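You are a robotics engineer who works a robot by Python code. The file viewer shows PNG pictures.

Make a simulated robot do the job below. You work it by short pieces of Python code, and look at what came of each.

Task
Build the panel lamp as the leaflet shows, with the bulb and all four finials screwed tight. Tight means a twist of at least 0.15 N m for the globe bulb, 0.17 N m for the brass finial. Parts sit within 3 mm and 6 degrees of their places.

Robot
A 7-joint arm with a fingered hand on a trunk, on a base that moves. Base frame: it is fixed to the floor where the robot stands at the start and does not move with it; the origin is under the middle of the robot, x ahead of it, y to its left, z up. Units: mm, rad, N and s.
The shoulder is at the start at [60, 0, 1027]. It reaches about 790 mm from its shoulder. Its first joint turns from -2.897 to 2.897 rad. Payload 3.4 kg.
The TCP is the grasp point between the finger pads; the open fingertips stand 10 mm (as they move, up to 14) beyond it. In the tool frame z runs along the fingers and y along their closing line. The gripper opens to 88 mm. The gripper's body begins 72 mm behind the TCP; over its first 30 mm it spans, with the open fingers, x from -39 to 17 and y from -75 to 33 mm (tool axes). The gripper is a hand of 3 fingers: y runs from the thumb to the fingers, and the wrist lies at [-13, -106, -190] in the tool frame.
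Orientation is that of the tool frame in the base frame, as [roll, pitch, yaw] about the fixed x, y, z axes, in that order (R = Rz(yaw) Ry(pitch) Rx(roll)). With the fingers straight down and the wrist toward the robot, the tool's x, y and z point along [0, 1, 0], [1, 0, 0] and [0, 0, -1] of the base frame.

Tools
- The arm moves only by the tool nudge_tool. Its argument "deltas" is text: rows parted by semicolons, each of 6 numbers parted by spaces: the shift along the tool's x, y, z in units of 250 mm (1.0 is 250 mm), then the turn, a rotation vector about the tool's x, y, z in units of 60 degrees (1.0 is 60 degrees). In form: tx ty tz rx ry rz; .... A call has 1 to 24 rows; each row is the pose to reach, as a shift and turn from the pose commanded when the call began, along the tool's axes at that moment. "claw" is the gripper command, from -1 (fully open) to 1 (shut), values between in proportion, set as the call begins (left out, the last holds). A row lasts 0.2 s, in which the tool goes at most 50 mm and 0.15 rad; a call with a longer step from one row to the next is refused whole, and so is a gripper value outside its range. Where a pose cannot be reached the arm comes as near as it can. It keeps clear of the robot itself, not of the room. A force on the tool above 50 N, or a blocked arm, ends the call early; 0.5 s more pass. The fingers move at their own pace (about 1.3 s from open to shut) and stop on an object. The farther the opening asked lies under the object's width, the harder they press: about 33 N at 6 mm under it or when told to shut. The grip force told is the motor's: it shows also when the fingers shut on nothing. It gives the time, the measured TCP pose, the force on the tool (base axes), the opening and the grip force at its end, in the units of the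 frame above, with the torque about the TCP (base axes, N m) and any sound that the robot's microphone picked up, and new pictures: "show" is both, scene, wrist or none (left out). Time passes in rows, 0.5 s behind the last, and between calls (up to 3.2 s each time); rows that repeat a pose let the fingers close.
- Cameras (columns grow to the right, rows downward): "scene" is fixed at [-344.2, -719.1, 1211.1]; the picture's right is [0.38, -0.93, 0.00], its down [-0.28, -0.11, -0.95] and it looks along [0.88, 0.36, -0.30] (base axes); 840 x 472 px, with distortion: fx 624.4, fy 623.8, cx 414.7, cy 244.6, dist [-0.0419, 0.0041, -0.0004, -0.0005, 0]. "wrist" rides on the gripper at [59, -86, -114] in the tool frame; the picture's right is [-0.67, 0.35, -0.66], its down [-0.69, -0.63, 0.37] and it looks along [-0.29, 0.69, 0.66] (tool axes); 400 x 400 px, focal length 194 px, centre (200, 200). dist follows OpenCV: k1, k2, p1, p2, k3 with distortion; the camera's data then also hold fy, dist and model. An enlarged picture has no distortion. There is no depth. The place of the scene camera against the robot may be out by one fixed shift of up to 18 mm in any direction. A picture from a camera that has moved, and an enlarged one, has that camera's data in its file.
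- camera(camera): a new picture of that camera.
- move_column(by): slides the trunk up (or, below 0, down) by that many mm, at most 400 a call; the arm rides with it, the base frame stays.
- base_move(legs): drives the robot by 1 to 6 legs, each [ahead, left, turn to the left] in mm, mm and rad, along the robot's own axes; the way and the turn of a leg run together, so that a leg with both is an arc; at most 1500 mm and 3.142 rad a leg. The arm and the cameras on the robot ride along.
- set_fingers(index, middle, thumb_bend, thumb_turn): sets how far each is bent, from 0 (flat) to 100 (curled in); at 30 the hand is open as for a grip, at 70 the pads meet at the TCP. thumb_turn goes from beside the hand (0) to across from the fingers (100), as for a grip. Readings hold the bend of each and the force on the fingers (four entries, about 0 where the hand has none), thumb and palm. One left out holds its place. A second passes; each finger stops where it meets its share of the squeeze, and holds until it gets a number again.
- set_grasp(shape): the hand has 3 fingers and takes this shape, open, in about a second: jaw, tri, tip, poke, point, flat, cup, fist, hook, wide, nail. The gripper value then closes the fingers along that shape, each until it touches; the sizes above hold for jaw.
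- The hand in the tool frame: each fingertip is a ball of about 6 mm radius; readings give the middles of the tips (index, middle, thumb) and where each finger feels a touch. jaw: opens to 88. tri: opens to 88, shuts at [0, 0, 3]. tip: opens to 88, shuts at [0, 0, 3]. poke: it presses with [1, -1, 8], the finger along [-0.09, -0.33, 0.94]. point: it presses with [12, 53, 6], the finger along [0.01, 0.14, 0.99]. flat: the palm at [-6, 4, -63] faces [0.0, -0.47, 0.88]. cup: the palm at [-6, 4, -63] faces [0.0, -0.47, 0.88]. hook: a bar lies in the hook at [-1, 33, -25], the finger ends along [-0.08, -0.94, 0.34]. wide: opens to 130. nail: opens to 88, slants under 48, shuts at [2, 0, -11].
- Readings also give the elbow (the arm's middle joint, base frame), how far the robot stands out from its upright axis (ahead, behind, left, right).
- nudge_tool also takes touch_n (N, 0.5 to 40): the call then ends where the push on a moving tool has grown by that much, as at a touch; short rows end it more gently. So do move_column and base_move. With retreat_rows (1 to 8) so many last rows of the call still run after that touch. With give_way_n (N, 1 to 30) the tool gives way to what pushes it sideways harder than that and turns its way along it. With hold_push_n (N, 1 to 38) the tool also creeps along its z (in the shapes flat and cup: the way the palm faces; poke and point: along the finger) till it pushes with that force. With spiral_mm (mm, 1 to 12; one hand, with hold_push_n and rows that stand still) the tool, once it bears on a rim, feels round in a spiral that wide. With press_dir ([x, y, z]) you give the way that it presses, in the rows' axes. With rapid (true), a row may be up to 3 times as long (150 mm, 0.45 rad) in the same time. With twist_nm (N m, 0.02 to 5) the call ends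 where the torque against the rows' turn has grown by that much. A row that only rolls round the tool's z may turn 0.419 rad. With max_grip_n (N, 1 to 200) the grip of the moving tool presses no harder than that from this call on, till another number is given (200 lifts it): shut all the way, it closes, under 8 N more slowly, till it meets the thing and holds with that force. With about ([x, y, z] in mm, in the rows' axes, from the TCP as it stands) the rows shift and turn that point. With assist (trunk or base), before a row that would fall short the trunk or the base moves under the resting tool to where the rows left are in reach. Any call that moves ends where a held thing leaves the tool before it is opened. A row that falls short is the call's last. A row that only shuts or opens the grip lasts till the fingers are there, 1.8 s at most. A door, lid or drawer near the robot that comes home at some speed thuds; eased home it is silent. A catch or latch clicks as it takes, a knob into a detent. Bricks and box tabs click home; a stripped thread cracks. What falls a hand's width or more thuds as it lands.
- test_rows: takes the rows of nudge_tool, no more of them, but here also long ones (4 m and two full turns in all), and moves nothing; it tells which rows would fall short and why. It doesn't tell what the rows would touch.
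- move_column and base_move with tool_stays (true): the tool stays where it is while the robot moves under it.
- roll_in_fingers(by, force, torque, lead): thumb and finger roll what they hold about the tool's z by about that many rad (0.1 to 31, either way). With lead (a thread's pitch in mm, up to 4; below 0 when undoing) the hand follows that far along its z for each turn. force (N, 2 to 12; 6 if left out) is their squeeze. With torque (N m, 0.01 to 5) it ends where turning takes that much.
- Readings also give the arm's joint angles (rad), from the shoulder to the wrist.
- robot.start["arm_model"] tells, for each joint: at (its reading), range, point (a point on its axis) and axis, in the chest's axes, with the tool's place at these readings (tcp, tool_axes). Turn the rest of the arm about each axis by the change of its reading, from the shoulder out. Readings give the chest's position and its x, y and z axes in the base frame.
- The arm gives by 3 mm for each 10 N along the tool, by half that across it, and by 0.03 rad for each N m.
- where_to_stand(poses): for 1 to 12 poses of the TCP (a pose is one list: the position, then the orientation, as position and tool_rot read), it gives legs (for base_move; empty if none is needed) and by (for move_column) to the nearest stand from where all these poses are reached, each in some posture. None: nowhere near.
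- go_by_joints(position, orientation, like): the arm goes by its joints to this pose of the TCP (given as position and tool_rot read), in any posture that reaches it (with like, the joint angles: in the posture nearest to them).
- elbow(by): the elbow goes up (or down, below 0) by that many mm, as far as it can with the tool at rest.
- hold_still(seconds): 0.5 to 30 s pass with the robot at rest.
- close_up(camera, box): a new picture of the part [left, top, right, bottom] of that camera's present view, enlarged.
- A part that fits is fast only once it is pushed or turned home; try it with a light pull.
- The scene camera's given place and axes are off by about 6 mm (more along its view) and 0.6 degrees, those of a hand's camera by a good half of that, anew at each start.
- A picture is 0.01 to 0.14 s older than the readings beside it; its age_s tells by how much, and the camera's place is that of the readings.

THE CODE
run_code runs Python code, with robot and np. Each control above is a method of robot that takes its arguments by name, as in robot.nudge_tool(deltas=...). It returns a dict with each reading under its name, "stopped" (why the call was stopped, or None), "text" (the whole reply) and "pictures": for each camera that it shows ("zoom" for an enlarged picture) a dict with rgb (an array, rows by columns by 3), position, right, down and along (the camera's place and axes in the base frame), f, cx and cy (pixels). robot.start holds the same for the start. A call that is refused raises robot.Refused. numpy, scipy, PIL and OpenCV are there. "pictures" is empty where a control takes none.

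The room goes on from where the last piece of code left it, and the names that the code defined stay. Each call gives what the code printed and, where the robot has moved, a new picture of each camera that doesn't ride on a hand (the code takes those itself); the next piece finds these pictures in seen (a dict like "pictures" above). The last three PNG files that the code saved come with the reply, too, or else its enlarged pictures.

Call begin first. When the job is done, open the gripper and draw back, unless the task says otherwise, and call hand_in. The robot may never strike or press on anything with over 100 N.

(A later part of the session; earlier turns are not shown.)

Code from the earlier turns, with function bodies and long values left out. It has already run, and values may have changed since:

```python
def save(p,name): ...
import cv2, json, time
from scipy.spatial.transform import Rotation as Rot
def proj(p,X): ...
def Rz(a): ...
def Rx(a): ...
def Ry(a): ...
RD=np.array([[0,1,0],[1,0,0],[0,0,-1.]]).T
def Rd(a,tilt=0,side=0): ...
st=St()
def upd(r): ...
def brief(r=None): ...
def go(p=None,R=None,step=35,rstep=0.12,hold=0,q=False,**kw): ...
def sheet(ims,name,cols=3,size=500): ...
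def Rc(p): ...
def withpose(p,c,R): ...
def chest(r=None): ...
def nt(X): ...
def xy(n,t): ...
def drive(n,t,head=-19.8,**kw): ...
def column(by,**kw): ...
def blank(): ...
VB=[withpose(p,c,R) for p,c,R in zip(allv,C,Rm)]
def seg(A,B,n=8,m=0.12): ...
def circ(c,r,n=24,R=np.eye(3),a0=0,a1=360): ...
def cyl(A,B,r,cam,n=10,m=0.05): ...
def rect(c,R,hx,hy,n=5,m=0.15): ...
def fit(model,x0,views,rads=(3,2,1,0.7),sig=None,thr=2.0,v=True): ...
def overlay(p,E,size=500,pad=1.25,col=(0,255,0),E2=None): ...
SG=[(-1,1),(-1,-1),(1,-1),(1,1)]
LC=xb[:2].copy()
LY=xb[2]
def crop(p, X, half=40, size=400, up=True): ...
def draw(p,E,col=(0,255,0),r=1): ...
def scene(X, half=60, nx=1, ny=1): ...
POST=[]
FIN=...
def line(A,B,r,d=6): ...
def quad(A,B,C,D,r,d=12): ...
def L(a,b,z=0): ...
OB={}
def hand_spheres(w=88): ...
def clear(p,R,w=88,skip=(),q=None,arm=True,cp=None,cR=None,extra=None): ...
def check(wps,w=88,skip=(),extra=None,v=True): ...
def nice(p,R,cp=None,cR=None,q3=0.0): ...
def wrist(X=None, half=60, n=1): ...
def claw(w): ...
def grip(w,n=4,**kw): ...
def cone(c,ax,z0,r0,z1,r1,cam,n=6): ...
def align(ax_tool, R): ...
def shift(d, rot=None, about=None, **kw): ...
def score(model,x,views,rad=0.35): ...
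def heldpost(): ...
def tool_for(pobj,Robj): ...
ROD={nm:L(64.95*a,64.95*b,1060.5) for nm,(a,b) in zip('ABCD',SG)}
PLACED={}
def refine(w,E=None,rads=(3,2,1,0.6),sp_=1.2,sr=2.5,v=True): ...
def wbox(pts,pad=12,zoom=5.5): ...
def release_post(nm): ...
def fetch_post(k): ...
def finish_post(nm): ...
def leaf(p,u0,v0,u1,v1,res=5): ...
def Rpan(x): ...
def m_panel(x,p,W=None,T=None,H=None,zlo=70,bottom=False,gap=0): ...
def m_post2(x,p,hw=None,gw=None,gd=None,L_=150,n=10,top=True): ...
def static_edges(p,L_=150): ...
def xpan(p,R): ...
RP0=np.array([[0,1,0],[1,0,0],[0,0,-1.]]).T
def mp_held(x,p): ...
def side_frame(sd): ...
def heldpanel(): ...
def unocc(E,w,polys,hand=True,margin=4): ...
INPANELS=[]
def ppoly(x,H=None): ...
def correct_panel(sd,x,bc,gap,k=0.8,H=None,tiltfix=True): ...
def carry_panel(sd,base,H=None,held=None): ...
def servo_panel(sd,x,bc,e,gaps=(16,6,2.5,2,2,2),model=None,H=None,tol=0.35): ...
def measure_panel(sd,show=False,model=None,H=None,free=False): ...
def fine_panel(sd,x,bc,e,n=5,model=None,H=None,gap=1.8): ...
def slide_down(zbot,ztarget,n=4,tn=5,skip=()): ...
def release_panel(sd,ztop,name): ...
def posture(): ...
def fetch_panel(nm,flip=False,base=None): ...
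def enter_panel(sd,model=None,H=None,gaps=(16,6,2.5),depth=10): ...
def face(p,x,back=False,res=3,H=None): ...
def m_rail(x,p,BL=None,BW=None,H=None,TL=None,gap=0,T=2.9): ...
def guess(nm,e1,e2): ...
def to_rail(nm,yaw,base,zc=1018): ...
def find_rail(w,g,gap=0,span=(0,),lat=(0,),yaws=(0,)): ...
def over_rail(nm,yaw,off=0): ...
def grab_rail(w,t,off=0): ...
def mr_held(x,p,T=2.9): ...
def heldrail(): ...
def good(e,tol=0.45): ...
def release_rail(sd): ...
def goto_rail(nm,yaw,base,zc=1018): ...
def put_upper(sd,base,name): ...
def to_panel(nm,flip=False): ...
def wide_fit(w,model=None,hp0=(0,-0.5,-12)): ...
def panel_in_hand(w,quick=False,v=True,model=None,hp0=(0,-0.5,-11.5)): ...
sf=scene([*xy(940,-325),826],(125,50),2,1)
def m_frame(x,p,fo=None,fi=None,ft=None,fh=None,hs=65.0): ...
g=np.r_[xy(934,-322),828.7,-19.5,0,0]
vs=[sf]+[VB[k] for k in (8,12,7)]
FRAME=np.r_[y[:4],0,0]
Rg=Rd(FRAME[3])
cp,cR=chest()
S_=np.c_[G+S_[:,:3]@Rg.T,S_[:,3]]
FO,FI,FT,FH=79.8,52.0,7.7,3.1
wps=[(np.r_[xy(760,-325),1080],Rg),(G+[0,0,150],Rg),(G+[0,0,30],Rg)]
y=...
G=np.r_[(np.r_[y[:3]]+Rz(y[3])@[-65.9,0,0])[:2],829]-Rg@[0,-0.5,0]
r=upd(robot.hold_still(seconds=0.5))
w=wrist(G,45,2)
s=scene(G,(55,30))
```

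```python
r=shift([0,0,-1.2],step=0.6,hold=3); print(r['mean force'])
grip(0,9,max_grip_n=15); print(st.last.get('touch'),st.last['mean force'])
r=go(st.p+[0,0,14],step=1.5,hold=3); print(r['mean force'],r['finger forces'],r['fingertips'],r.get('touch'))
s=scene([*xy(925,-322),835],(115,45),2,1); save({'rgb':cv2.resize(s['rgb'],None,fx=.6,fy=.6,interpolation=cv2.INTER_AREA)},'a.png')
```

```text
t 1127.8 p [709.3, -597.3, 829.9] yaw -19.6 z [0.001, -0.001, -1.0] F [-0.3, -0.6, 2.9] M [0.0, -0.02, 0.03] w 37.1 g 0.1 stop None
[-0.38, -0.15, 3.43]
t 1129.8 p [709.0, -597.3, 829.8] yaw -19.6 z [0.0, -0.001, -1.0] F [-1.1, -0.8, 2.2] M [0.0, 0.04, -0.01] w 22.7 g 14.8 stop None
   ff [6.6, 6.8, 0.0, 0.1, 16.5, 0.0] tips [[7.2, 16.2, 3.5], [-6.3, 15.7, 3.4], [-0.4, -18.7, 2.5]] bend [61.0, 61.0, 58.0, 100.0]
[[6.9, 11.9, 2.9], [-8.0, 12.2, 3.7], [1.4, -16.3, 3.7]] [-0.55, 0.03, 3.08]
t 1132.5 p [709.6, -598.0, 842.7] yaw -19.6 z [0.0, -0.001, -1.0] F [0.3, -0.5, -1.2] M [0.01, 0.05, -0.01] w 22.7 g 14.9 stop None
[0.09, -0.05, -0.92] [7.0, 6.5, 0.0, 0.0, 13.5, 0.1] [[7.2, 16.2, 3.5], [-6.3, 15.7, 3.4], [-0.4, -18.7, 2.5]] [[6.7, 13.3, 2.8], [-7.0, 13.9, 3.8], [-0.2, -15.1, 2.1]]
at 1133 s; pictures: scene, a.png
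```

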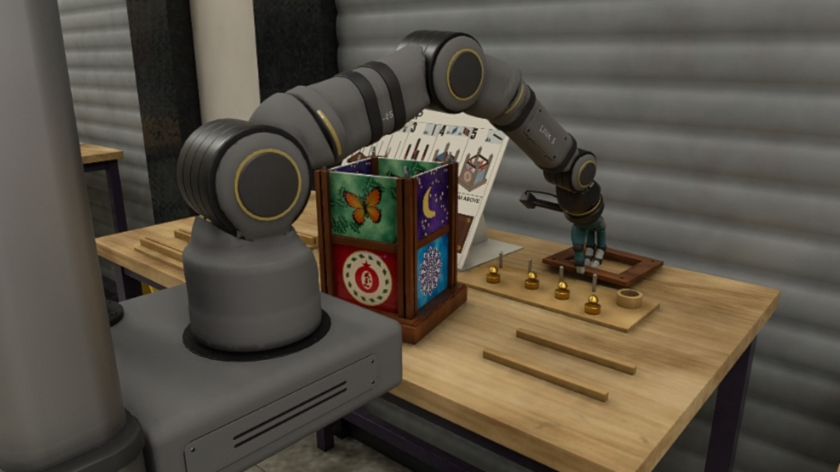

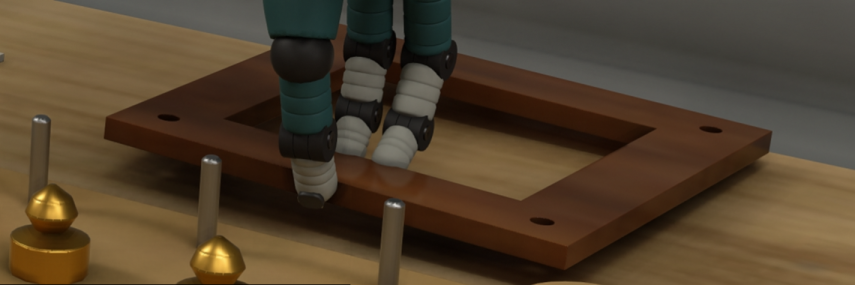

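```python
def mf_held(x,p):
    E=m_frame(x,p)
    if p['cam']=='wrist':
        if '_keep' not in p:
            u0=(proj(p,E[:,:3])-[p['cx'],p['cy']])/p['f']*194.2+200
            HP=np.array([[150,245],[165,228],[180,205],[185,185],[215,170],[265,155],[325,165],[400,207],[400,400],[370,400],[350,340],[292,265],[240,285],[200,285],[165,275]],np.float32)
            p['_keep']=np.array([cv2.pointPolygonTest(HP,(float(a),float(b)),False)<0 for a,b in u0])
        if len(p['_keep'])==len(E): E=E[p['_keep']]
    return E
def frame_in_hand(w,quick=False,v=True):
    starts=[]
    if quick: starts=[xpan(w['ep']+w['eR']@st.hp,w['eR']@st.hR)]
    else:
        for ty in (0,1.5,3,4.5,6):
            for yw in (-2,0,2):
                Q=Rz(yw)@Ry(ty); starts.append(xpan(w['ep']+w['eR']@(np.array([0,-1.2,1.0])+RP0@Q@[65.9,0,0]),w['eR']@RP0@Q))
    best=None; w['_l']=Rpan(starts[len(starts)//2]).T@(w['position']-starts[len(starts)//2][:3]); w.pop('_keep',None); mf_held(starts[len(starts)//2],w)
    for x in starts:
        x=fit(mf_held,x,[w],(3,2,1,0.6),[2,2,2,3,3,3],v=False); sc=score(mf_held,x,[w])
        if best is None or sc>best[0]: best=(sc,x)
    x=best[1]; st.hp=w['eR'].T@(x[:3]-w['ep']); st.hR=w['eR'].T@Rpan(x); st.sc=best[0]
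    if v: print('score %.2f'%best[0],'centre',st.hp,'bar',st.hp-65.9*st.hR[:,0],'angles',xpan([],RP0.T@st.hR))
    return x
def fpts(): 
    c=st.mp+st.mR@st.hp; R=st.mR@st.hR; return [c+R@[80*a,80*b,0] for a,b in SG]
w=wrist(None,n=4); x=frame_in_hand(w)
upd(robot.hold_still(seconds=8)); w=wbox(fpts(),6,4); x=frame_in_hand(w,True)
save({'rgb':overlay(w,mf_held(x,w),550,1.1)},'a.png')
```

```text
score 0.90 centre [-1.04 64.59  3.5 ] bar [-0.94 -1.27  1.33] angles [-0.08  1.89  1.96]
score 0.90 centre [-2.19 64.61  3.93] bar [-1.08 -1.23  1.3 ] angles [-0.96  2.29 -0.33]
at 1141 s; pictures: scene, a.png
```

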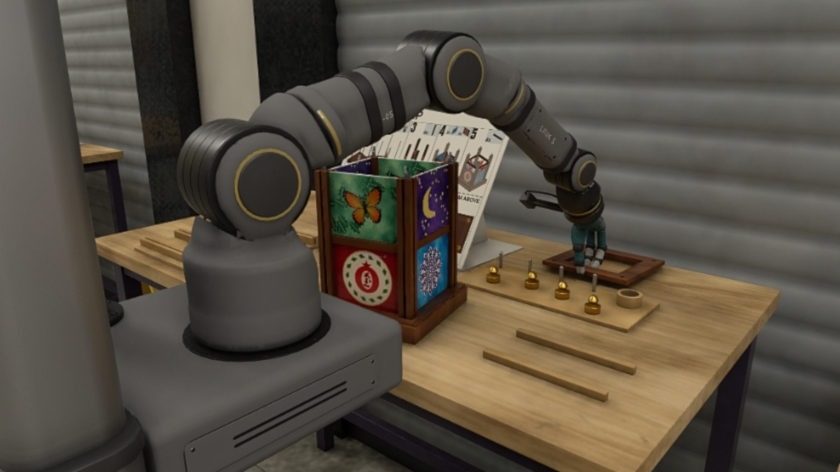

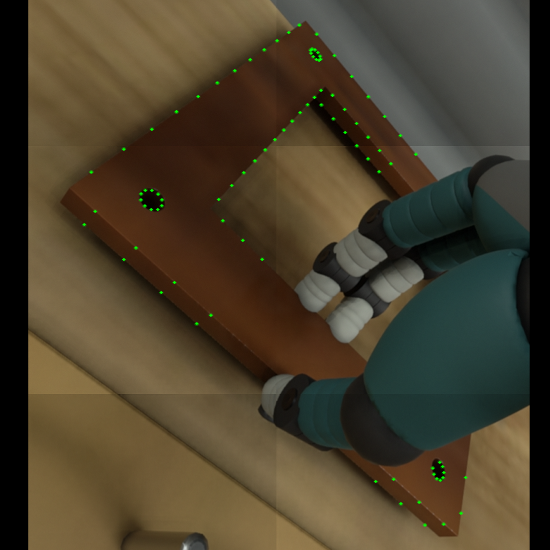

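```python
def heldframe():
    P=[st.hp+st.hR@[70*a,70*b,-4] for a,b in SG]; return np.vstack([line(P[i],P[(i+1)%4],12) for i in range(4)])
go(st.p+[0,0,50],step=6,q=True)
w=wbox(fpts(),6,4); x=frame_in_hand(w,True)
if st.sc<0.7: x=frame_in_hand(w)
assert st.hp[2]<8
wps=[(np.r_[xy(800,-340),960],Rg),(np.r_[xy(740,-350),1105],Rg)]
assert check(wps,24,extra=heldframe())
for p_,R_ in wps: go(p_,R_,step=12,q=True)
w=wbox(fpts(),6,4); x=frame_in_hand(w,True)
if st.sc<0.7: x=frame_in_hand(w)
p_,R_=tool_for(np.r_[LC,1090],Rz(LY)); print(nt(p_),nt(st.p))
cp,cR=chest(); check([(np.r_[xy(640,-300),1105],R_)],24,extra=heldframe()); blank()
```

```text
score 0.87 centre [-1.94 64.8   4.07] bar [-1.71 -1.05  1.47] angles [-0.2   2.26 -0.44]
[ 638. -591.  960.] {'hand': (43.5, 'pin2'), 'arm': (97.2, 'rodC'), 'held': (35.2, 'wall')} ikerr 0.0 [ 0.29  0.6   0.14  1.54  0.12  0.38 -0.3 ]
[ 578. -580. 1105.] {'hand': (85.0, 'PC'), 'arm': (132.4, 'rodC'), 'held': (90.8, 'pin2')} ikerr 0.3 [ 0.37  0.21  0.15  1.6   0.17  0.7  -0.33]
score 0.88 centre [-1.89 64.71  4.41] bar [-1.74 -1.12  1.34] angles [-0.13  2.67 -0.39]
[ 482.46 -181.43] [ 740. -350.]
[ 501. -499. 1105.] {'hand': (83.7, 'rodC'), 'arm': (184.3, 'PB'), 'held': (30.6, 'rodC')} ikerr 0.3 [ 0.42 -0.18  0.16  2.06  0.55  0.71 -0.83]
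at 1148 s; pictures: scene, z.png
```

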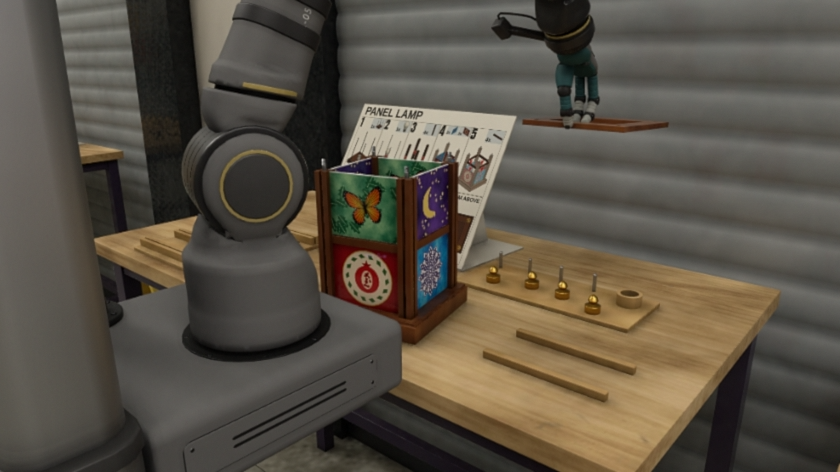

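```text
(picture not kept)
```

```python
def frame_occ(E,w,x):
    R=Rpan(x); c=x[:3]; o=R.T@(w['position']-c); P=(E[:,:3]-c)@R; keep=np.ones(len(E),bool)
    for z in (0,-FT):
        t=(z-o[2])/(P[:,2]-o[2]); X=o+(P-o)*t[:,None]; m=np.abs(X[:,:2]).max(1)
        keep&=~((t>0)&(t<1)&(m<FO+1.5)&(m>FI-1.5))
    return E[keep]
def lamp_edges(w):
    E=[static_edges(w,190)]
    R=Rz(LY); E.append(rect(np.r_[LC,852.6],R,83,83,10,0.05)[:0])
    return unocc(np.vstack(E),w,[np.array(P) for P in INPANELS])
def measure_frame(show=False):
    w=wbox(fpts()+[L(-75,75,860),L(-75,-75,860)],6,4.5); x=frame_in_hand(w,True,False)
    if st.sc<0.7: x=frame_in_hand(w)
    E=frame_occ(lamp_edges(w),w,x); w2=refine(w,E,v=False); med=fit.med; sdv=fit.sd
    x=xpan(w2['ep']+w2['eR']@st.hp,w2['eR']@st.hR); xw=x.copy()
    s=scene(x[:3]-[0,0,8],(120,42),2,1); s['_l']=Rpan(x).T@(s['position']-x[:3])
    x=fit(mf_held,x,[w2,s],(1.8,1,0.6,0.4),[1.5,1.5,1.5,1,1,1],v=False); R=Rpan(x)
    e=np.array([Rz(-LY)@(x[:3]+R@[64.95*a,64.95*b,-8]-ROD[nm]) for nm,(a,b) in zip('ABCD',SG)])
    print('sc %.2f med %.2f %.2f n %d'%(st.sc,med,fit.med,len(E)),'centre off',e[:,:2].mean(0),'yaw %.2f'%(x[3]-LY),'gaps',e[:,2],'worst %.2f'%np.linalg.norm(e[:,:2],axis=1).max(),'joint-wrist',(x-xw)[:4])
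    if show: sheet([overlay(w2,np.vstack([mf_held(x,w2)]),500,1.2,E2=E),draw(crop(s,x[:3]-[0,0,8],118,1000),mf_held(x,s))['rgb'][350:650]],'a.png',2,640)
    return x,e
def correct_frame(x,gap,k=0.8):
    R=Rpan(x); dR=Rot.from_rotvec(Rot.from_matrix(Rz(LY)@R.T).as_rotvec()*k).as_matrix(); d=np.r_[LC,1060.5+8+gap]-x[:3]; d[:2]*=k
    return shift(d,dR,x[:3],step=4,hold=1,q=True)
drive(0,-130)
p_,R_=tool_for(np.r_[LC,1060.5+8+18],Rz(LY))
assert check([(p_+[0,0,10],R_),(p_,R_)],24,extra=heldframe())
go(p_+[0,0,10],R_,step=10,rstep=0.05,q=True); go(p_,R_,step=4)
x,e=measure_frame(True)
```

```text
t 1149.8 p [453.0, -387.7, 1103.4] yaw -19.6 z [0.001, -0.0, -1.0] F [0.4, -0.7, -0.8] M [0.01, 0.05, -0.03] w 22.5 g 15.2 stop None
base [   1.21 -132.95] -19.59640051714238 1089.2 [-44.0, -131.1, -0.341]
[ 392. -334. 1098.] {'hand': (44.6, 'in_front_up'), 'arm': (189.1, 'rodB'), 'held': (19.9, 'rodC')} ikerr 0.0 [ 0.47 -0.05  0.18  1.95  0.56  0.7  -0.87]
[ 392. -334. 1088.] {'hand': (36.6, 'in_front_up'), 'arm': (195.9, 'rodB'), 'held': (10.0, 'rodD')} ikerr 0.2 [ 0.47 -0.04  0.18  1.98  0.57  0.67 -0.89]
t 1153.0 p [390.9, -334.4, 1088.7] yaw -5.5 z [0.043, 0.005, -0.999] F [0.6, 0.4, -1.4] M [-0.05, 0.05, -0.01] w 21.9 g 14.7 stop None
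sc 0.87 med 0.10 0.07 n 148 centre off [-2.26  0.35] yaw 0.27 gaps [19.43 18.6  18.64 19.46] worst 2.64 joint-wrist [ 0.24 -0.06 -0.2   0.06]
at 1153 s; pictures: scene, a.png
```

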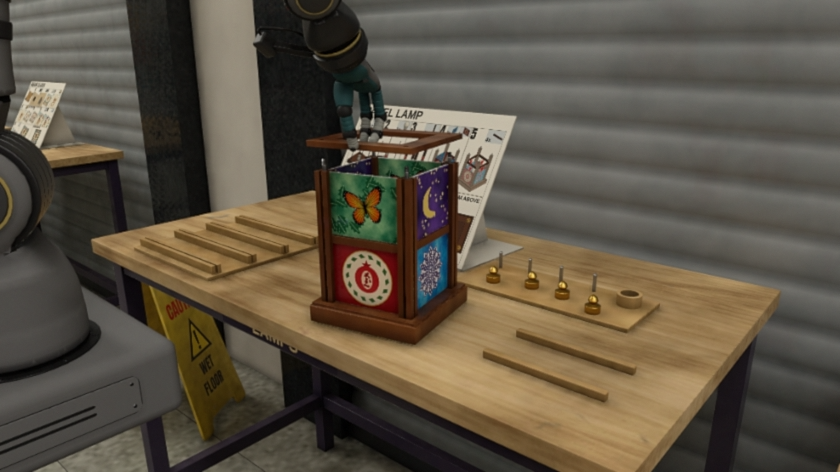

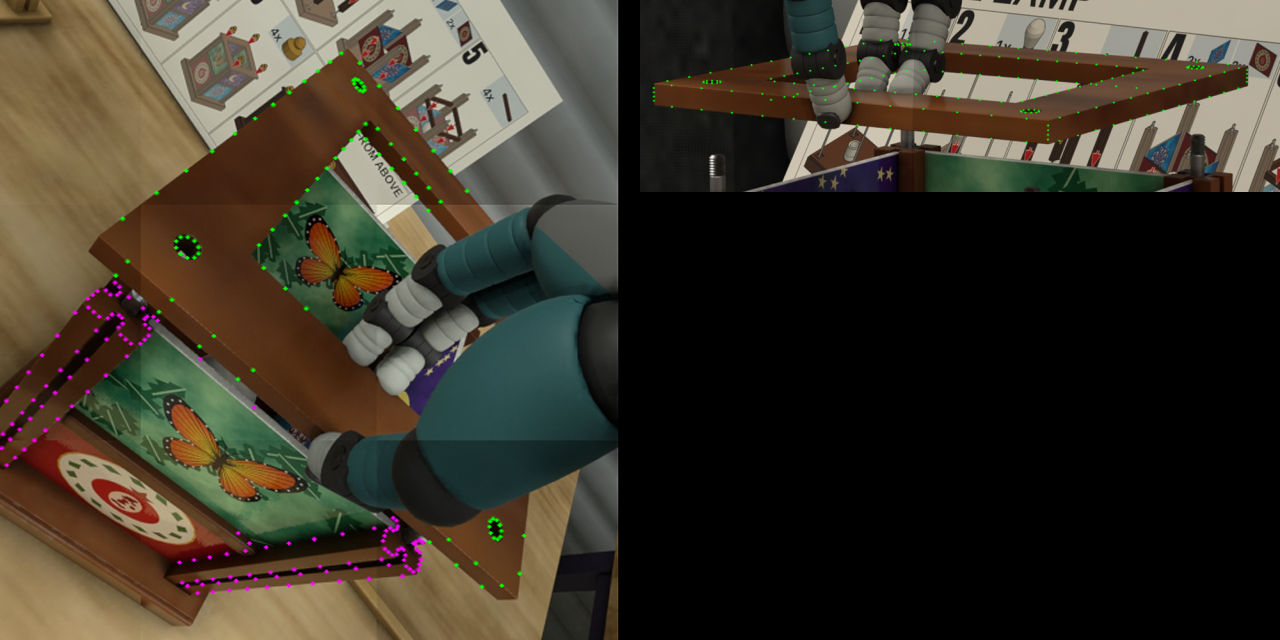

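```python
for i,gap in enumerate((7,2.5,2,2,2,2,2)):
    correct_frame(x,gap,0.9 if i<2 else 0.65); x,e=measure_frame()
    if gap<3 and np.linalg.norm(e[:,:2],axis=1).max()<0.6 and e[:,2].max()<3.5: break
r=shift([0,0,-9],step=0.6,touch_n=1.8,hold=2); print(r.get('mean force'))
x,e=measure_frame()
s=scene(L(0,0,1055),(120,40),2,1); save({'rgb':cv2.resize(s['rgb'],None,fx=.7,fy=.7,interpolation=cv2.INTER_AREA)},'a.png')
```

```text
sc 0.86 med 0.10 0.07 n 118 centre off [-0.18  0.8 ] yaw 0.22 gaps [7.23 7.32 7.66 7.57] worst 1.14 joint-wrist [ 0.22 -0.13 -0.18  0.04]
sc 0.85 med 0.10 0.08 n 107 centre off [-0.31 -0.37] yaw -0.16 gaps [2.17 2.25 2.41 2.33] worst 0.74 joint-wrist [-0.26 -0.11  0.53  0.1 ]
sc 0.85 med 0.12 0.08 n 105 centre off [-0.33 -0.27] yaw -0.14 gaps [2.12 2.23 2.35 2.24] worst 0.65 joint-wrist [-0.26 -0.14  0.52  0.11]
sc 0.87 med 0.11 0.08 n 112 centre off [0.75 0.41] yaw 0.31 gaps [1.71 1.93 1.94 1.73] worst 1.33 joint-wrist [-0.19 -0.15  0.43  0.1 ]
sc 0.86 med 0.12 0.07 n 112 centre off [-0.31 -0.17] yaw -0.21 gaps [2.35 2.62 2.51 2.24] worst 0.69 joint-wrist [ 0.17 -0.08 -0.06  0.02]
sc 0.85 med 0.13 0.08 n 103 centre off [-0.51 -0.39] yaw -0.18 gaps [1.17 1.34 1.15 0.98] worst 0.92 joint-wrist [-0.19 -0.11  0.33  0.07]
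sc 0.84 med 0.12 0.07 n 115 centre off [0.21 0.46] yaw -0.24 gaps [2.77 2.61 3.18 3.34] worst 0.87 joint-wrist [-0.25 -0.19  0.6   0.09]
t 1160.3 p [393.6, -334.7, 1067.1] yaw -5.5 z [0.048, -0.002, -0.999] F [-0.4, 0.3, 1.1] M [0.03, -0.02, 0.01] w 21.7 g 15.1 stop stopped in row 12: the force on the tool changed by as much as was asked; the commanded pose now lies on the row's line, as far along as the tool got
None
score 0.85 centre [-2.79 63.91  1.22] bar [-1.28 -1.98  1.1 ] angles [-1.32  0.1   2.85]
sc 0.85 med 0.10 0.07 n 97 centre off [ 0.32 -0.62] yaw -1.25 gaps [ 0.83 -6.27  0.32  7.42] worst 2.59 joint-wrist [-0.14 -0.26  0.63  0.06]
at 1160 s; pictures: scene, a.png
```

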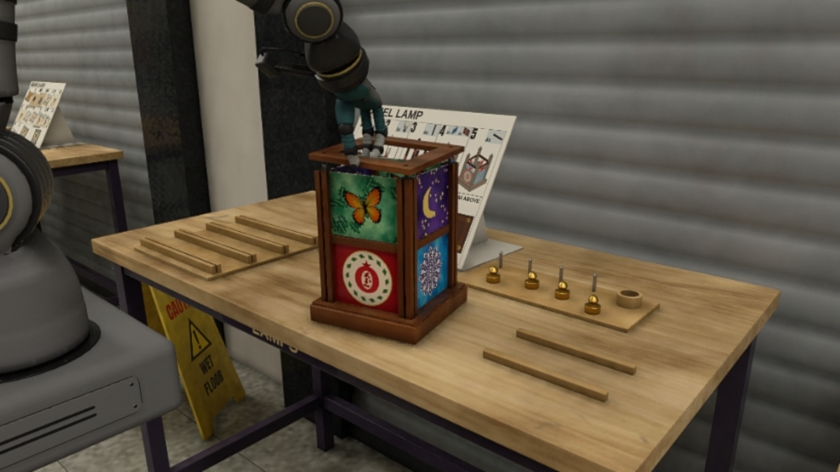

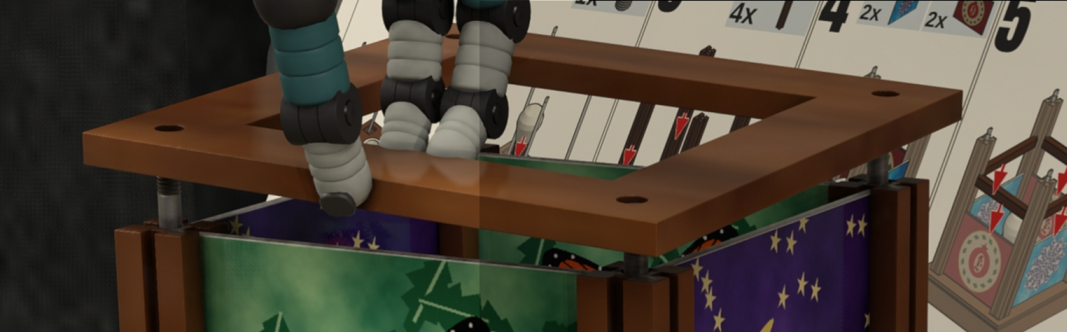

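```python
def pivotB(x,gapB,keep=0.0,k=1.0):
    R=Rpan(x); hb=x[:3]+R@[-64.95,-64.95,-8]
    tilt=Rz(LY)@Rot.from_rotvec(keep*Rot.from_matrix(Rz(x[3]).T@R).as_rotvec()).as_matrix()
    dR=Rot.from_rotvec(Rot.from_matrix(tilt@R.T).as_rotvec()*k).as_matrix(); d=ROD['B']+[0,0,gapB]-hb; d[:2]*=0.6
    r=shift(d,dR,hb,step=1,rstep=0.01,hold=2,touch_n=3); print(r.get('mean force'))
print(e)
pivotB(x,-3,0.45); x,e=measure_frame(); print(e)
blank()
```

```text
[[ 1.65  0.68  0.83]
 [-0.81  0.9  -6.27]
 [-1.01 -1.93  0.32]
 [ 1.45 -2.14  7.42]]
t 1161.8 p [392.7, -335.3, 1068.9] yaw -4.1 z [0.017, -0.026, -1.0] F [-0.9, 0.4, -1.2] M [0.01, 0.05, -0.06] w 21.7 g 15.1 stop None
[-0.27, -0.57, -1.18]
score 0.88 centre [-2.47 64.09  3.13] bar [-1.6  -1.77  1.23] angles [-0.76  1.65  0.59]
sc 0.88 med 0.11 0.08 n 97 centre off [-0.32  0.48] yaw 0.73 gaps [-2.48 -0.72 -1.84 -3.6 ] worst 1.74 joint-wrist [ 0.05 -0.1   0.07  0.09]
[[-1.15 -0.36 -2.48]
 [ 0.52 -0.34 -0.72]
 [ 0.5   1.32 -1.84]
 [-1.17  1.29 -3.6 ]]
at 1162 s; pictures: scene, z.png
```

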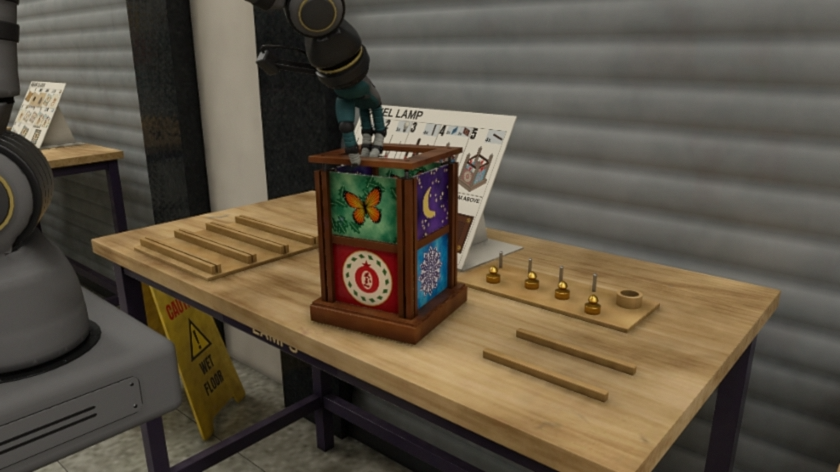

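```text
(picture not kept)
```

```python
shift([0.2,-0.3,-1],Rz(-0.45),x[:3],step=0.5,rstep=0.005,hold=1,q=True)
r=shift([0,0,-6],step=0.6,touch_n=2.5,hold=2); print(r.get('mean force'))
x,e=measure_frame()
if e[:,2].max()<-4:
    r=shift([0,0,-12],step=0.6,touch_n=2.5,hold=2); print(r.get('mean force'))
    x,e=measure_frame()
s=scene(L(0,0,1055),(120,40),2,1); save({'rgb':cv2.resize(s['rgb'],None,fx=.7,fy=.7,interpolation=cv2.INTER_AREA)},'a.png')
```

```text
t 1165.3 p [391.3, -333.2, 1063.7] yaw -4.7 z [0.015, -0.025, -1.0] F [0.3, -0.8, -0.4] M [-0.01, 0.05, 0.0] w 21.7 g 15.1 stop None
[-0.37, -0.06, -1.06]
sc 0.86 med 0.12 0.09 n 82 centre off [0.15 0.67] yaw 0.22 gaps [-10.74  -6.69  -8.61 -12.67] worst 1.05 joint-wrist [ 0.93 -0.09 -1.61 -0.18]
t 1168.8 p [393.8, -334.0, 1056.8] yaw -4.7 z [0.017, -0.023, -1.0] F [0.1, -0.3, 1.1] M [0.0, -0.04, -0.04] w 20.9 g 14.9 stop stopped in row 15: the force on the tool changed by as much as was asked; the commanded pose now lies on the row's line, as far along as the tool got
None
sc 0.84 med 0.13 0.08 n 80 centre off [0.94 1.08] yaw 0.04 gaps [-14.98 -15.11 -15.06 -14.93] worst 1.49 joint-wrist [ 0.41  0.09 -0.42 -0.06]
at 1169 s; pictures: scene, a.png
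```

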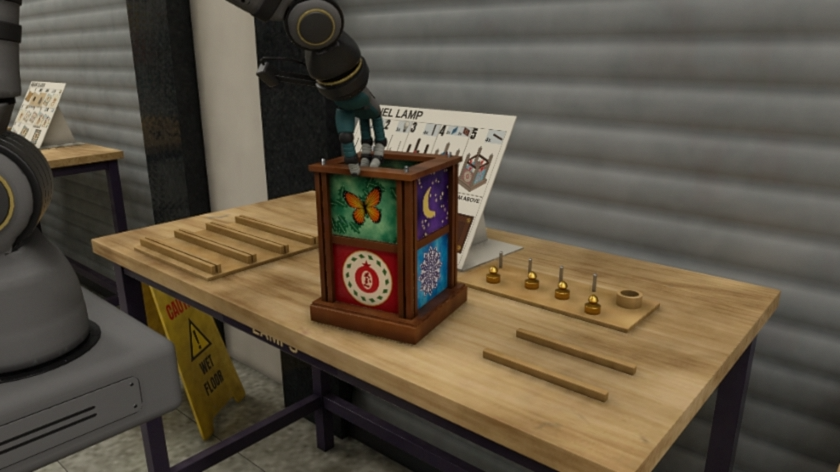

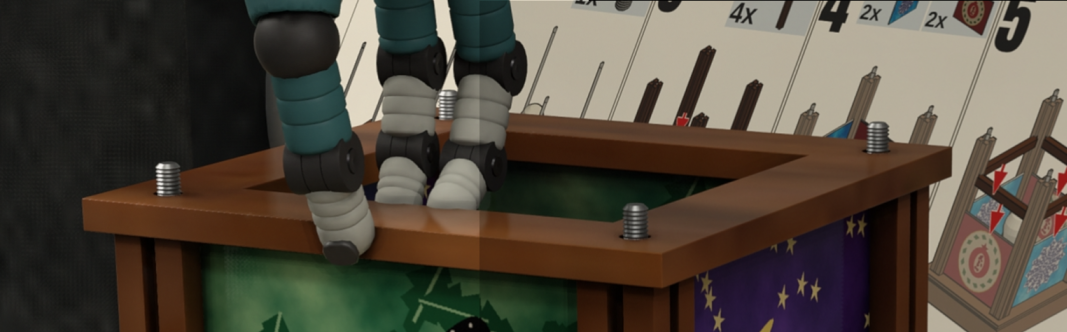

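```python
r=grip(42,5); assert max(r['finger forces'])<0.8
go(st.p+[0,0,25],step=8,q=True); go(st.p+[0,0,50],step=20,q=True)
P_=[L(66*a,66*b,1049.5) for a,b in SG]; OB['frame']=np.vstack([quad(L(76*a,76,1049.5),L(76*a,-76,1049.5),L(56*a,-76,1049.5),L(56*a,76,1049.5),4,6) for a in (1,-1)]+[quad(L(76,76*a,1049.5),L(-76,76*a,1049.5),L(-76,56*a,1049.5),L(76,56*a,1049.5),4,6) for a in (1,-1)])
F0=[np.r_[FIN[k][0][:2],838] for k in range(4)]
ims=[crop(scene(F0[k],(36,20)),F0[k],18,360) for k in range(4)]+[crop(scene(ROD['B'],(20,12)),ROD['B']-[0,0,3],8,360)]
sheet(ims,'a.png',5,300)
FS=ims
```

```text
t 1170.9 p [393.8, -334.0, 1056.5] yaw -4.6 z [0.015, -0.024, -1.0] F [-0.3, 0.3, 0.1] M [-0.01, 0.04, -0.01] w 41.7 g 0.0 stop None
   ff [0.0, 0.0, 0.0, 0.1, 0.1, 0.0] tips [[7.4, 26.3, 3.9], [-7.5, 26.9, 2.7], [0.2, -27.8, 3.4]] bend [50.0, 51.0, 51.0, 100.0]
at 1173 s; pictures: scene, a.png
```

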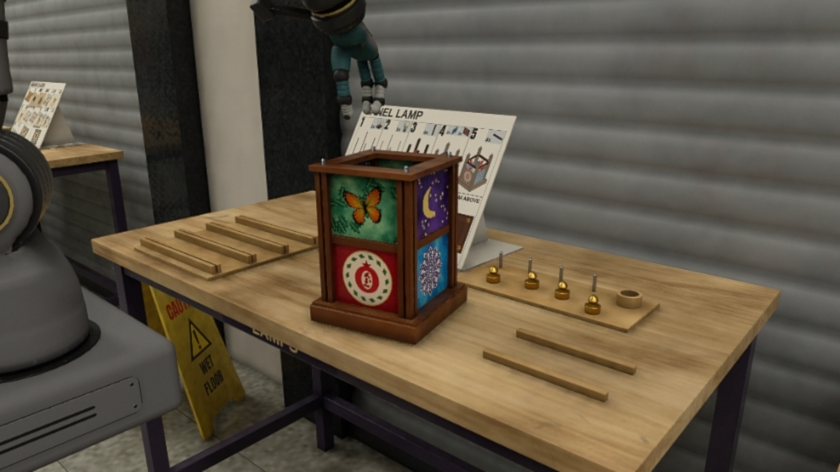

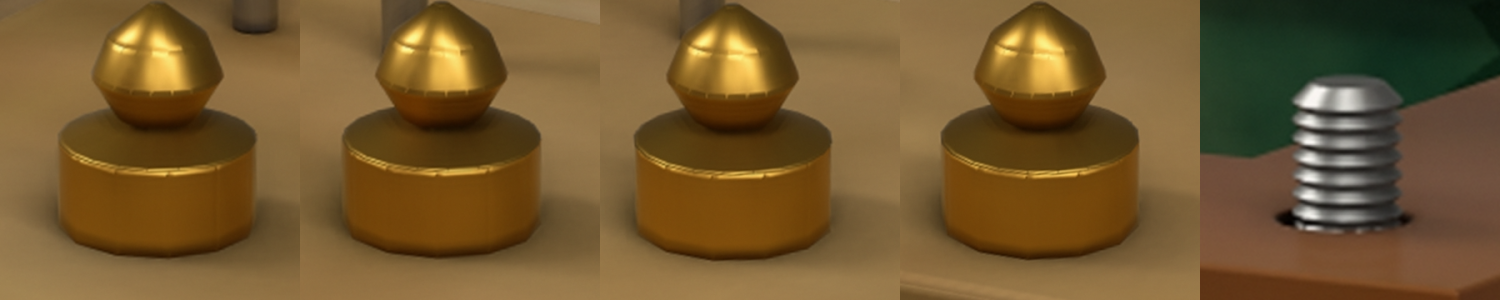

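```python
FR,FHt=11.8,10.3
def m_fin(x,p,r=None,h=None,kr=7.9,kz=18.2,top=27.0):
    # x: bottom centre xyz, lean x, lean y
    r=r or FR; h=h or FHt; c=np.array(x[:3]); R=Rx(x[3])@Ry(x[4]); ax=R[:,2]; cam=p['position']
    v=p['_v'] if '_v' in p else R.T@(cam-c); a=np.degrees(np.arctan2(v[1],v[0]))
    E=[cyl(c+ax*0.5,c+ax*(h-0.5),r,cam,5),circ(c,r-0.25,14,R,a-75,a+85),circ(c+ax*h,r,8,R,a+95,a+130),circ(c+ax*h,r,8,R,a-128,a-90),circ(c+ax*h,r,12,R,a-80,a+90)]
    return np.vstack(E)
FINP=[]
for k in range(4):
    vs=[FS[k]]+[VB[j] for j in (1,2,3,8,9,12,13)]
    y=fit(lambda y,p:m_fin(np.r_[y[:3],0,0],p,y[3],y[4]),[*FIN[k][0][:2],829.3,11.8,10.3],vs,(2,1.2,0.7,0.5),[2,2,.7,.5,1],v=False); print(y,nt(y),'med %.2f'%fit.med); FINP.append(y[:3])
sheet([draw(FS[k],m_fin(np.r_[FINP[k],0,0],FS[k])) for k in (0,3)],'a.png',2,300)
cp,cR=chest()
for k in range(4):
    for yaw in (-20,20,50):
        cp2=np.r_[xy(150,-400),1090]; G=FINP[k]+[0,0,11]; q,e_=nice(G,Rd(yaw),cp2,cR)
        print(k,yaw,np.round(q,1),round(e_),clear(G+[0,0,20],Rd(yaw),40,('fin%d'%k,),q,cp=cp2,cR=cR)[0])
```

```text
[ 619.21 -456.36  828.85   11.66   10.48] [ 737.19 -219.63] med 0.10
[ 615.92 -522.73  828.9    11.64   10.39] [ 756.57 -283.19] med 0.10
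[ 590.03 -576.75  828.88   11.61   10.45] [ 750.52 -342.79] med 0.10
[ 548.41 -628.88  828.93   11.65   10.41] [ 729.02 -405.94] med 0.10
0 -20 [-0.4  0.9 -0.1  1.6 -1.   0.2  1.3] 0 {'hand': (-45.8, 'frame'), 'arm': (-46.1, 'frame')}
0 20 [-0.2  0.9  0.   1.5  0.9  0.3 -1.3] 0 {'hand': (-18.7, 'PC'), 'arm': (25.5, 'frame')}
0 50 [-0.1  1.   0.   1.2  0.8  0.8 -1.7] 0 {'hand': (28.4, 'table'), 'arm': (63.0, 'frame')}
1 -20 [-0.3  0.8 -0.   1.6 -0.8  0.2  1. ] 0 {'hand': (8.5, 'pin2'), 'arm': (20.2, 'frame')}
1 20 [-0.1  0.9  0.   1.4  0.9  0.4 -1.4] 0 {'hand': (12.5, 'pin1'), 'arm': (89.2, 'frame')}
1 50 [-0.   1.1  0.   1.1  0.8  0.9 -1.7] 0 {'hand': (13.7, 'pin1'), 'arm': (119.5, 'frame')}
2 -20 [-0.2  0.8 -0.1  1.6 -0.1  0.1  0.2] 0 {'hand': (13.5, 'pin3'), 'arm': (74.0, 'frame')}
2 20 [ 0.1  0.9  0.   1.5  1.   0.5 -1.6] 0 {'hand': (16.4, 'pin2'), 'arm': (139.1, 'frame')}
2 50 [ 0.1  1.1  0.   1.1  0.8  0.9 -1.8] 0 {'hand': (17.5, 'fin1'), 'arm': (149.3, 'frame')}
3 -20 [ 0.1  0.7  0.1  1.8  0.  -0.  -0.1] 0 {'hand': (18.8, 'cup'), 'arm': (128.8, 'frame')}
3 20 [ 0.2  0.8  0.   1.6  1.   0.5 -1.8] 0 {'hand': (25.0, 'fin2'), 'arm': (178.7, 'table')}
3 50 [ 0.2  1.   0.   1.2  0.8  1.  -1.9] 0 {'hand': (24.0, 'fin2'), 'arm': (173.8, 'cup')}
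at 1173 s; pictures: a.png
```

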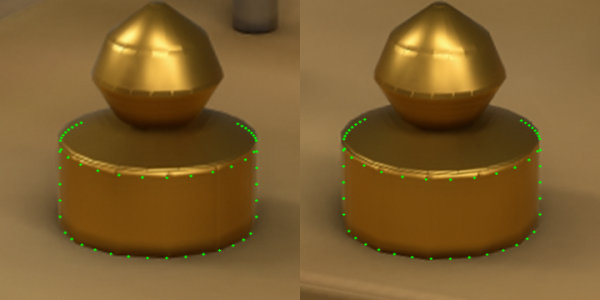

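```python
FR,FHt=11.65,10.4
def to_fin(k,yaw=45):
    Rg=Rd(yaw); G=FINP[k]+[0,0,11]-Rg@[0,-1.0,0]
    go(np.r_[st.p[:2],1135],Rd(10),q=True,step=25,claw=claw(40))
    drive(150,-400)
    wps=[(np.r_[G[:2],1110],Rg),(G+[0,0,45],Rg)]
    assert check(wps+[(G+[0,0,2],Rg)],40,('fin%d'%k,))
    for p_,R_ in wps: go(p_,R_,step=25,q=True)
    m=lambda y,p:m_fin(np.r_[y,0,0],p)
    w=wrist(FINP[k]+[0,0,8],35); y=fit(m,FINP[k],[w],(2.5,1.5,1,0.6),[1.5,1.5,.5],v=False); sc=score(m,y,[w]); print('score %.2f'%sc,y-FINP[k])
    save({'rgb':overlay(w,m(y,w),350,2.2)},'a.png')
    assert sc>0.45
    go(G+[0,0,5],Rg,step=5,touch_n=3); assert not st.last['stopped']
    w=wrist(FINP[k]+[0,0,8],35); y=fit(m,FINP[k],[w],(2.5,1.5,1,0.6),[1.5,1.5,.5],v=False); t=w['eR'].T@(y-w['ep']); print('seen in tool',t,'score %.2f'%score(m,y,[w]))
    save({'rgb':overlay(w,m(y,w),350,2.2)},'a.png')
    return w,t
w,t=to_fin(3)
```

```text
t 1176.5 p [441.0, -634.4, 1133.2] yaw 9.6 z [0.001, -0.001, -1.0] F [-0.2, 0.3, 1.0] M [0.0, -0.02, -0.02] w 40.7 g 0.0 stop None
base [ 147.67 -396.31] -19.937092419544552 1089.0 [6.6, -424.6, -0.341]
[ 549. -628. 1110.] {'hand': (178.4, 'frame'), 'arm': (206.3, 'table')} ikerr 0.1 [ 0.34  0.68  0.23  0.93  0.49  1.39 -1.35]
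[ 549. -628.  885.] {'hand': (38.4, 'fin2'), 'arm': (198.1, 'cup')} ikerr 0.3 [ 0.39  0.92  0.26  1.28  0.55  0.9  -1.71]
[ 549. -628.  842.] {'hand': (10.4, 'table'), 'arm': (160.5, 'cup')} ikerr 0.2 [ 0.39  1.02  0.27  1.26  0.56  0.84 -1.76]
score 0.76 [ 0.31 -0.13  0.11]
t 1182.9 p [550.2, -627.8, 844.1] yaw 44.9 z [-0.0, -0.0, -1.0] F [-0.5, 0.4, -0.8] M [0.02, -0.05, 0.02] w 40.7 g 0.1 stop None
seen in tool [ 1.05 -2.19 14.81] score 0.82
at 1183 s; pictures: scene, a.png
```

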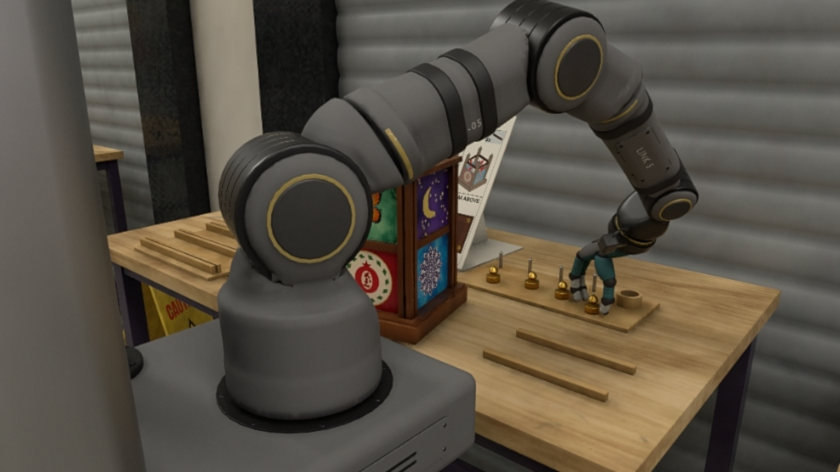

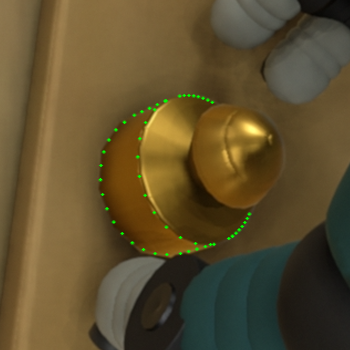

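```python
def fin_in_hand(w,quick=False,v=True):
    best=None
    R0=w['eR']@(st.hR if quick else RD.T); e0=Rot.from_matrix(R0).as_euler('XYZ',degrees=True)
    for d in ([0,0,0],[1,0,0],[-1,0,0],[0,1.2,0],[0,-1.2,0]) if not quick else ([0,0,0],):
        x=np.r_[w['ep']+w['eR']@((st.hp if quick else np.array([0,-1.5,10.5]))+d),e0[:2]]; w['_v']=w['position']-x[:3]
        x=fit(m_finK,x,[w],(2,1.2,0.6),[1.5,1.5,.7,3,3],v=False); sc=score(m_finK,x,[w])
        if best is None or sc>best[0]: best=(sc,x)
    x=best[1]; st.hp=w['eR'].T@(x[:3]-w['ep']); st.sc=best[0]
    R=Rx(x[3])@Ry(x[4]); a=w['eR'].T@R[:,2]; v_=np.cross([0,0,-1.],a); st.hR=Rot.from_rotvec(v_).as_matrix()@RD.T
    if v: print('score %.2f'%best[0],'bottom in tool',st.hp,'axis',np.degrees(a[:2]))
    return x
KR,KZ=7.85,18.0
def m_finK(x,p):
    c=np.array(x[:3]); R=Rx(x[3])@Ry(x[4]); ax=R[:,2]; v=p['_v'] if '_v' in p else R.T@(p['position']-c); a=np.degrees(np.arctan2(v[1],v[0]))
    return np.vstack([m_fin(x,p),circ(c+ax*KZ,KR,7,R,a+50,a+110),circ(c+ax*KZ,KR,7,R,a-105,a-45),cone(c,ax,KZ+1,KR-0.45,KZ+4.5,KR-2.1,p['position'],3)[:0]])
# knob ring height from the standing finials
vs=[FS[k] for k in (2,)]
def mk(y,p):
    c=FINP[2]; a=np.degrees(np.arctan2(*(p['position']-c)[[1,0]])); return circ(c+[0,0,y[1]],y[0],20,np.eye(3),a-90,a+95)
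yk=fit(mk,[7.85,18.0],vs,(1.2,0.6,0.4)); KR,KZ=yk
def grab_fin(w,t):
    e=t-[0,-1.2,t[2]]
    if np.linalg.norm(e)>1.0: shift(w['eR']@e*0.7,q=True)
    r=shift([0,0,-(t[2]-10.3)-2.5],step=0.7,touch_n=1.5)
    if r['stopped']: shift([0,0,0.6],q=True)
    grip(0,9,max_grip_n=12); print(st.last['mean force'],st.last.get('touch'))
    go(st.p+[0,0,12],step=2,q=True); r=go(st.p+[0,0,45],step=10,hold=3); print(r['mean force'])
    w=wrist(st.mp+[0,0,-2],30); x=fin_in_hand(w)
    s=scene(st.mp,(36,20)); sheet([overlay(w,m_finK(x,w),350,1.8),draw(crop(s,st.mp,20,350),m_finK(x,s))],'a.png',2,350)
grab_fin(w,t)
```

```text
fit [ 8.04 19.06] sd [0.38 0.26] n 20 med 0.04
t 1185.7 p [549.4, -628.6, 838.2] yaw 45.0 z [0.002, 0.0, -1.0] F [0.1, 0.3, 0.5] M [0.01, 0.0, -0.01] w 40.7 g 0.0 stop None
t 1188.9 p [549.4, -628.7, 838.3] yaw 45.0 z [0.002, 0.0, -1.0] F [-0.3, 0.0, -0.3] M [0.0, 0.0, -0.01] w 14.6 g 8.0 stop None
   ff [5.6, 3.5, 0.0, 0.1, 9.4, 0.1] tips [[8.5, 11.8, 3.7], [-7.3, 11.9, 3.4], [-0.1, -16.7, 3.8]] bend [64.0, 65.0, 61.0, 100.0]
[0.06, 0.05, 0.14] [[6.3, 7.8, 4.0], [-5.6, 7.8, 3.3], [1.0, -13.4, 2.6]]
t 1192.1 p [548.1, -629.4, 894.5] yaw 44.9 z [0.001, -0.0, -1.0] F [0.3, 0.6, -0.5] M [-0.02, 0.01, 0.01] w 12.5 g 8.8 stop None
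[-0.21, -0.09, -0.2]
score 0.56 bottom in tool [ 0.76 -1.03 10.45] axis [-0.22  1.05]
at 1192 s; pictures: scene, a.png
```

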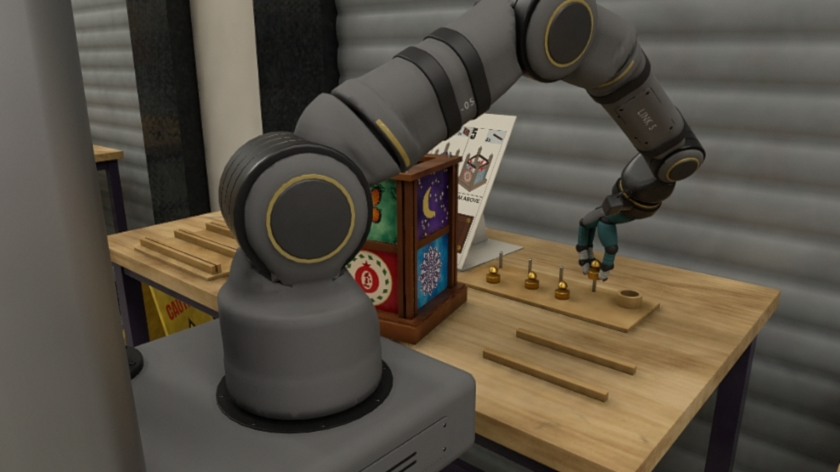

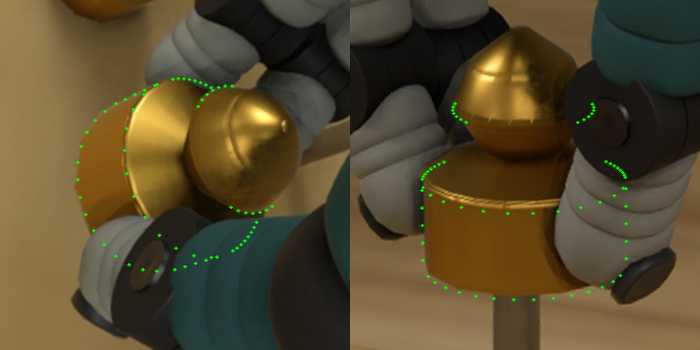

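```python
DONE=[]
def top_edges(w):
    cam=w['position']; w.pop('_l',None); E=[m_frame(FRAMEP,w)]
    for nm in 'ABCD':
        if nm in DONE: E.append(m_fin(np.r_[ROD[nm][:2],1053.5,0,0],{'position':cam}))
        else: E.append(cyl(ROD[nm]-[0,0,6],ROD[nm]-[0,0,1.2],2.55,cam,4))
    E.append(frame_occ(unocc(np.vstack([m_post2(PLACED[nm],w,L_=190,top=False) for nm in 'ABCD']),w,[np.array(P) for P in INPANELS],False),w,FRAMEP))
    E=np.vstack(E); u0=(proj(w,E[:,:3])-[w['cx'],w['cy']])/w['f']*194.2+200
    HP=np.array([[160,250],[165,215],[185,195],[190,180],[215,170],[265,155],[325,165],[400,207],[400,400],[370,400],[350,340],[292,265],[240,285],[200,285],[165,275]],np.float32)
    return E[np.array([cv2.pointPolygonTest(HP,(float(a),float(b)),False)<0 for a,b in u0])]
def measure_fin(nm,show=True):
    w=wbox([L(82*a,82*b,1053) for a,b in SG]+[st.mp],6,4); w2=refine(w,top_edges(w),v=False); med=fit.med
    wz=wrist(st.mp+[0,0,-2],30); xw=fin_in_hand(wz,True,False)
    Q=w2['eR']@w['eR'].T; wz2=withpose(wz,w2['position'],Rc(w2)); 
    R=w2['eR']@st.hR; x=np.r_[w2['ep']+w2['eR']@st.hp,Rot.from_matrix(R).as_euler('XYZ',degrees=True)[:2]]; x0=x.copy()
    s=scene(ROD[nm]+[0,0,14],(42,24))
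    for p in (wz2,s): p['_v']=p['position']-x[:3]
    x=fit(m_finK,x,[wz2,s],(1.5,1,0.6,0.4),[1,1,1,2,2],v=False); d=x[:3]-ROD[nm]
    print('sc %.2f med %.2f %.2f'%(st.sc,med,fit.med),'off',d,'lean',x[3:],'joint-wrist',(x-x0)[:3])
    if show: sheet([draw(crop(wz2,ROD[nm]+[0,0,10],22,350),np.vstack([m_finK(x,wz2),cyl(ROD[nm]-[0,0,6],ROD[nm],2.55,wz2['position'],4)])),draw(crop(s,ROD[nm]+[0,0,12],22,350),m_finK(x,s))],'a.png',2,350)
    return x,d
def carry_fin(nm,base,yaw):
    go(np.r_[st.p[:2],1120],step=25,q=True); drive(*base)
    R_=align(st.hR[:,2],Rd(yaw)); p_=ROD[nm]+[0,0,12]-R_@st.hp
    assert check([(p_+[0,0,30],R_),(p_-[0,0,14],R_)],14,('rod'+nm,'frame','P'+nm))
    go(p_+[0,0,30],R_,step=20,q=True); go(p_,R_,step=5)
sf=scene(L(0,0,1050),(120,40),2,1); g=np.r_[LC,1053.5,LY,0,0]; sf['_l']=Rpan(g).T@(sf['position']-g[:3])
y=fit(lambda y,p:m_frame(np.r_[y[:4],0,0],p),g[:4],[sf],(2,1,0.6,0.4),[.7,.7,.5,.5]); FRAMEP=np.r_[y,0,0]; print(y-g[:4])
carry_fin('C',(120,-200),30)
x,d=measure_fin('C')
```

```text
fit [ 456.72 -341.59 1053.65   -5.37] sd [0.64 0.28 0.15 0.13] n 76 med 0.07
[-0.14  0.51  0.15  0.17]
t 1196.5 p [586.9, -433.0, 1119.5] yaw 45.1 z [-0.001, -0.001, -1.0] F [0.3, -0.8, -0.8] M [-0.02, 0.0, 0.0] w 14.0 g 8.8 stop None
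base [ 117.95 -201.56] -19.755963343489853 1088.8 [47.6, -230.6, -0.347]
[ 516. -413. 1113.] {'hand': (58.8, 'in_back_up'), 'arm': (204.5, 'rodB')} ikerr 0.0 [ 0.49  0.22  0.26  1.58  0.6   1.1  -1.32]
[ 516. -413. 1069.] {'hand': (15.9, 'in_back_up'), 'arm': (164.6, 'rodB')} ikerr 0.0 [ 0.5   0.25  0.27  1.68  0.64  0.99 -1.41]
t 1199.5 p [517.4, -413.0, 1083.8] yaw 30.1 z [0.015, 0.007, -1.0] F [0.2, -0.5, -1.2] M [0.03, 0.02, 0.0] w 14.9 g 8.7 stop None
sc 0.63 med 0.09 0.09 off [ 0.53 -0.23 12.97] lean [-1.44  0.47] joint-wrist [-0.2  -0.12  0.15]
at 1199 s; pictures: scene, a.png
```

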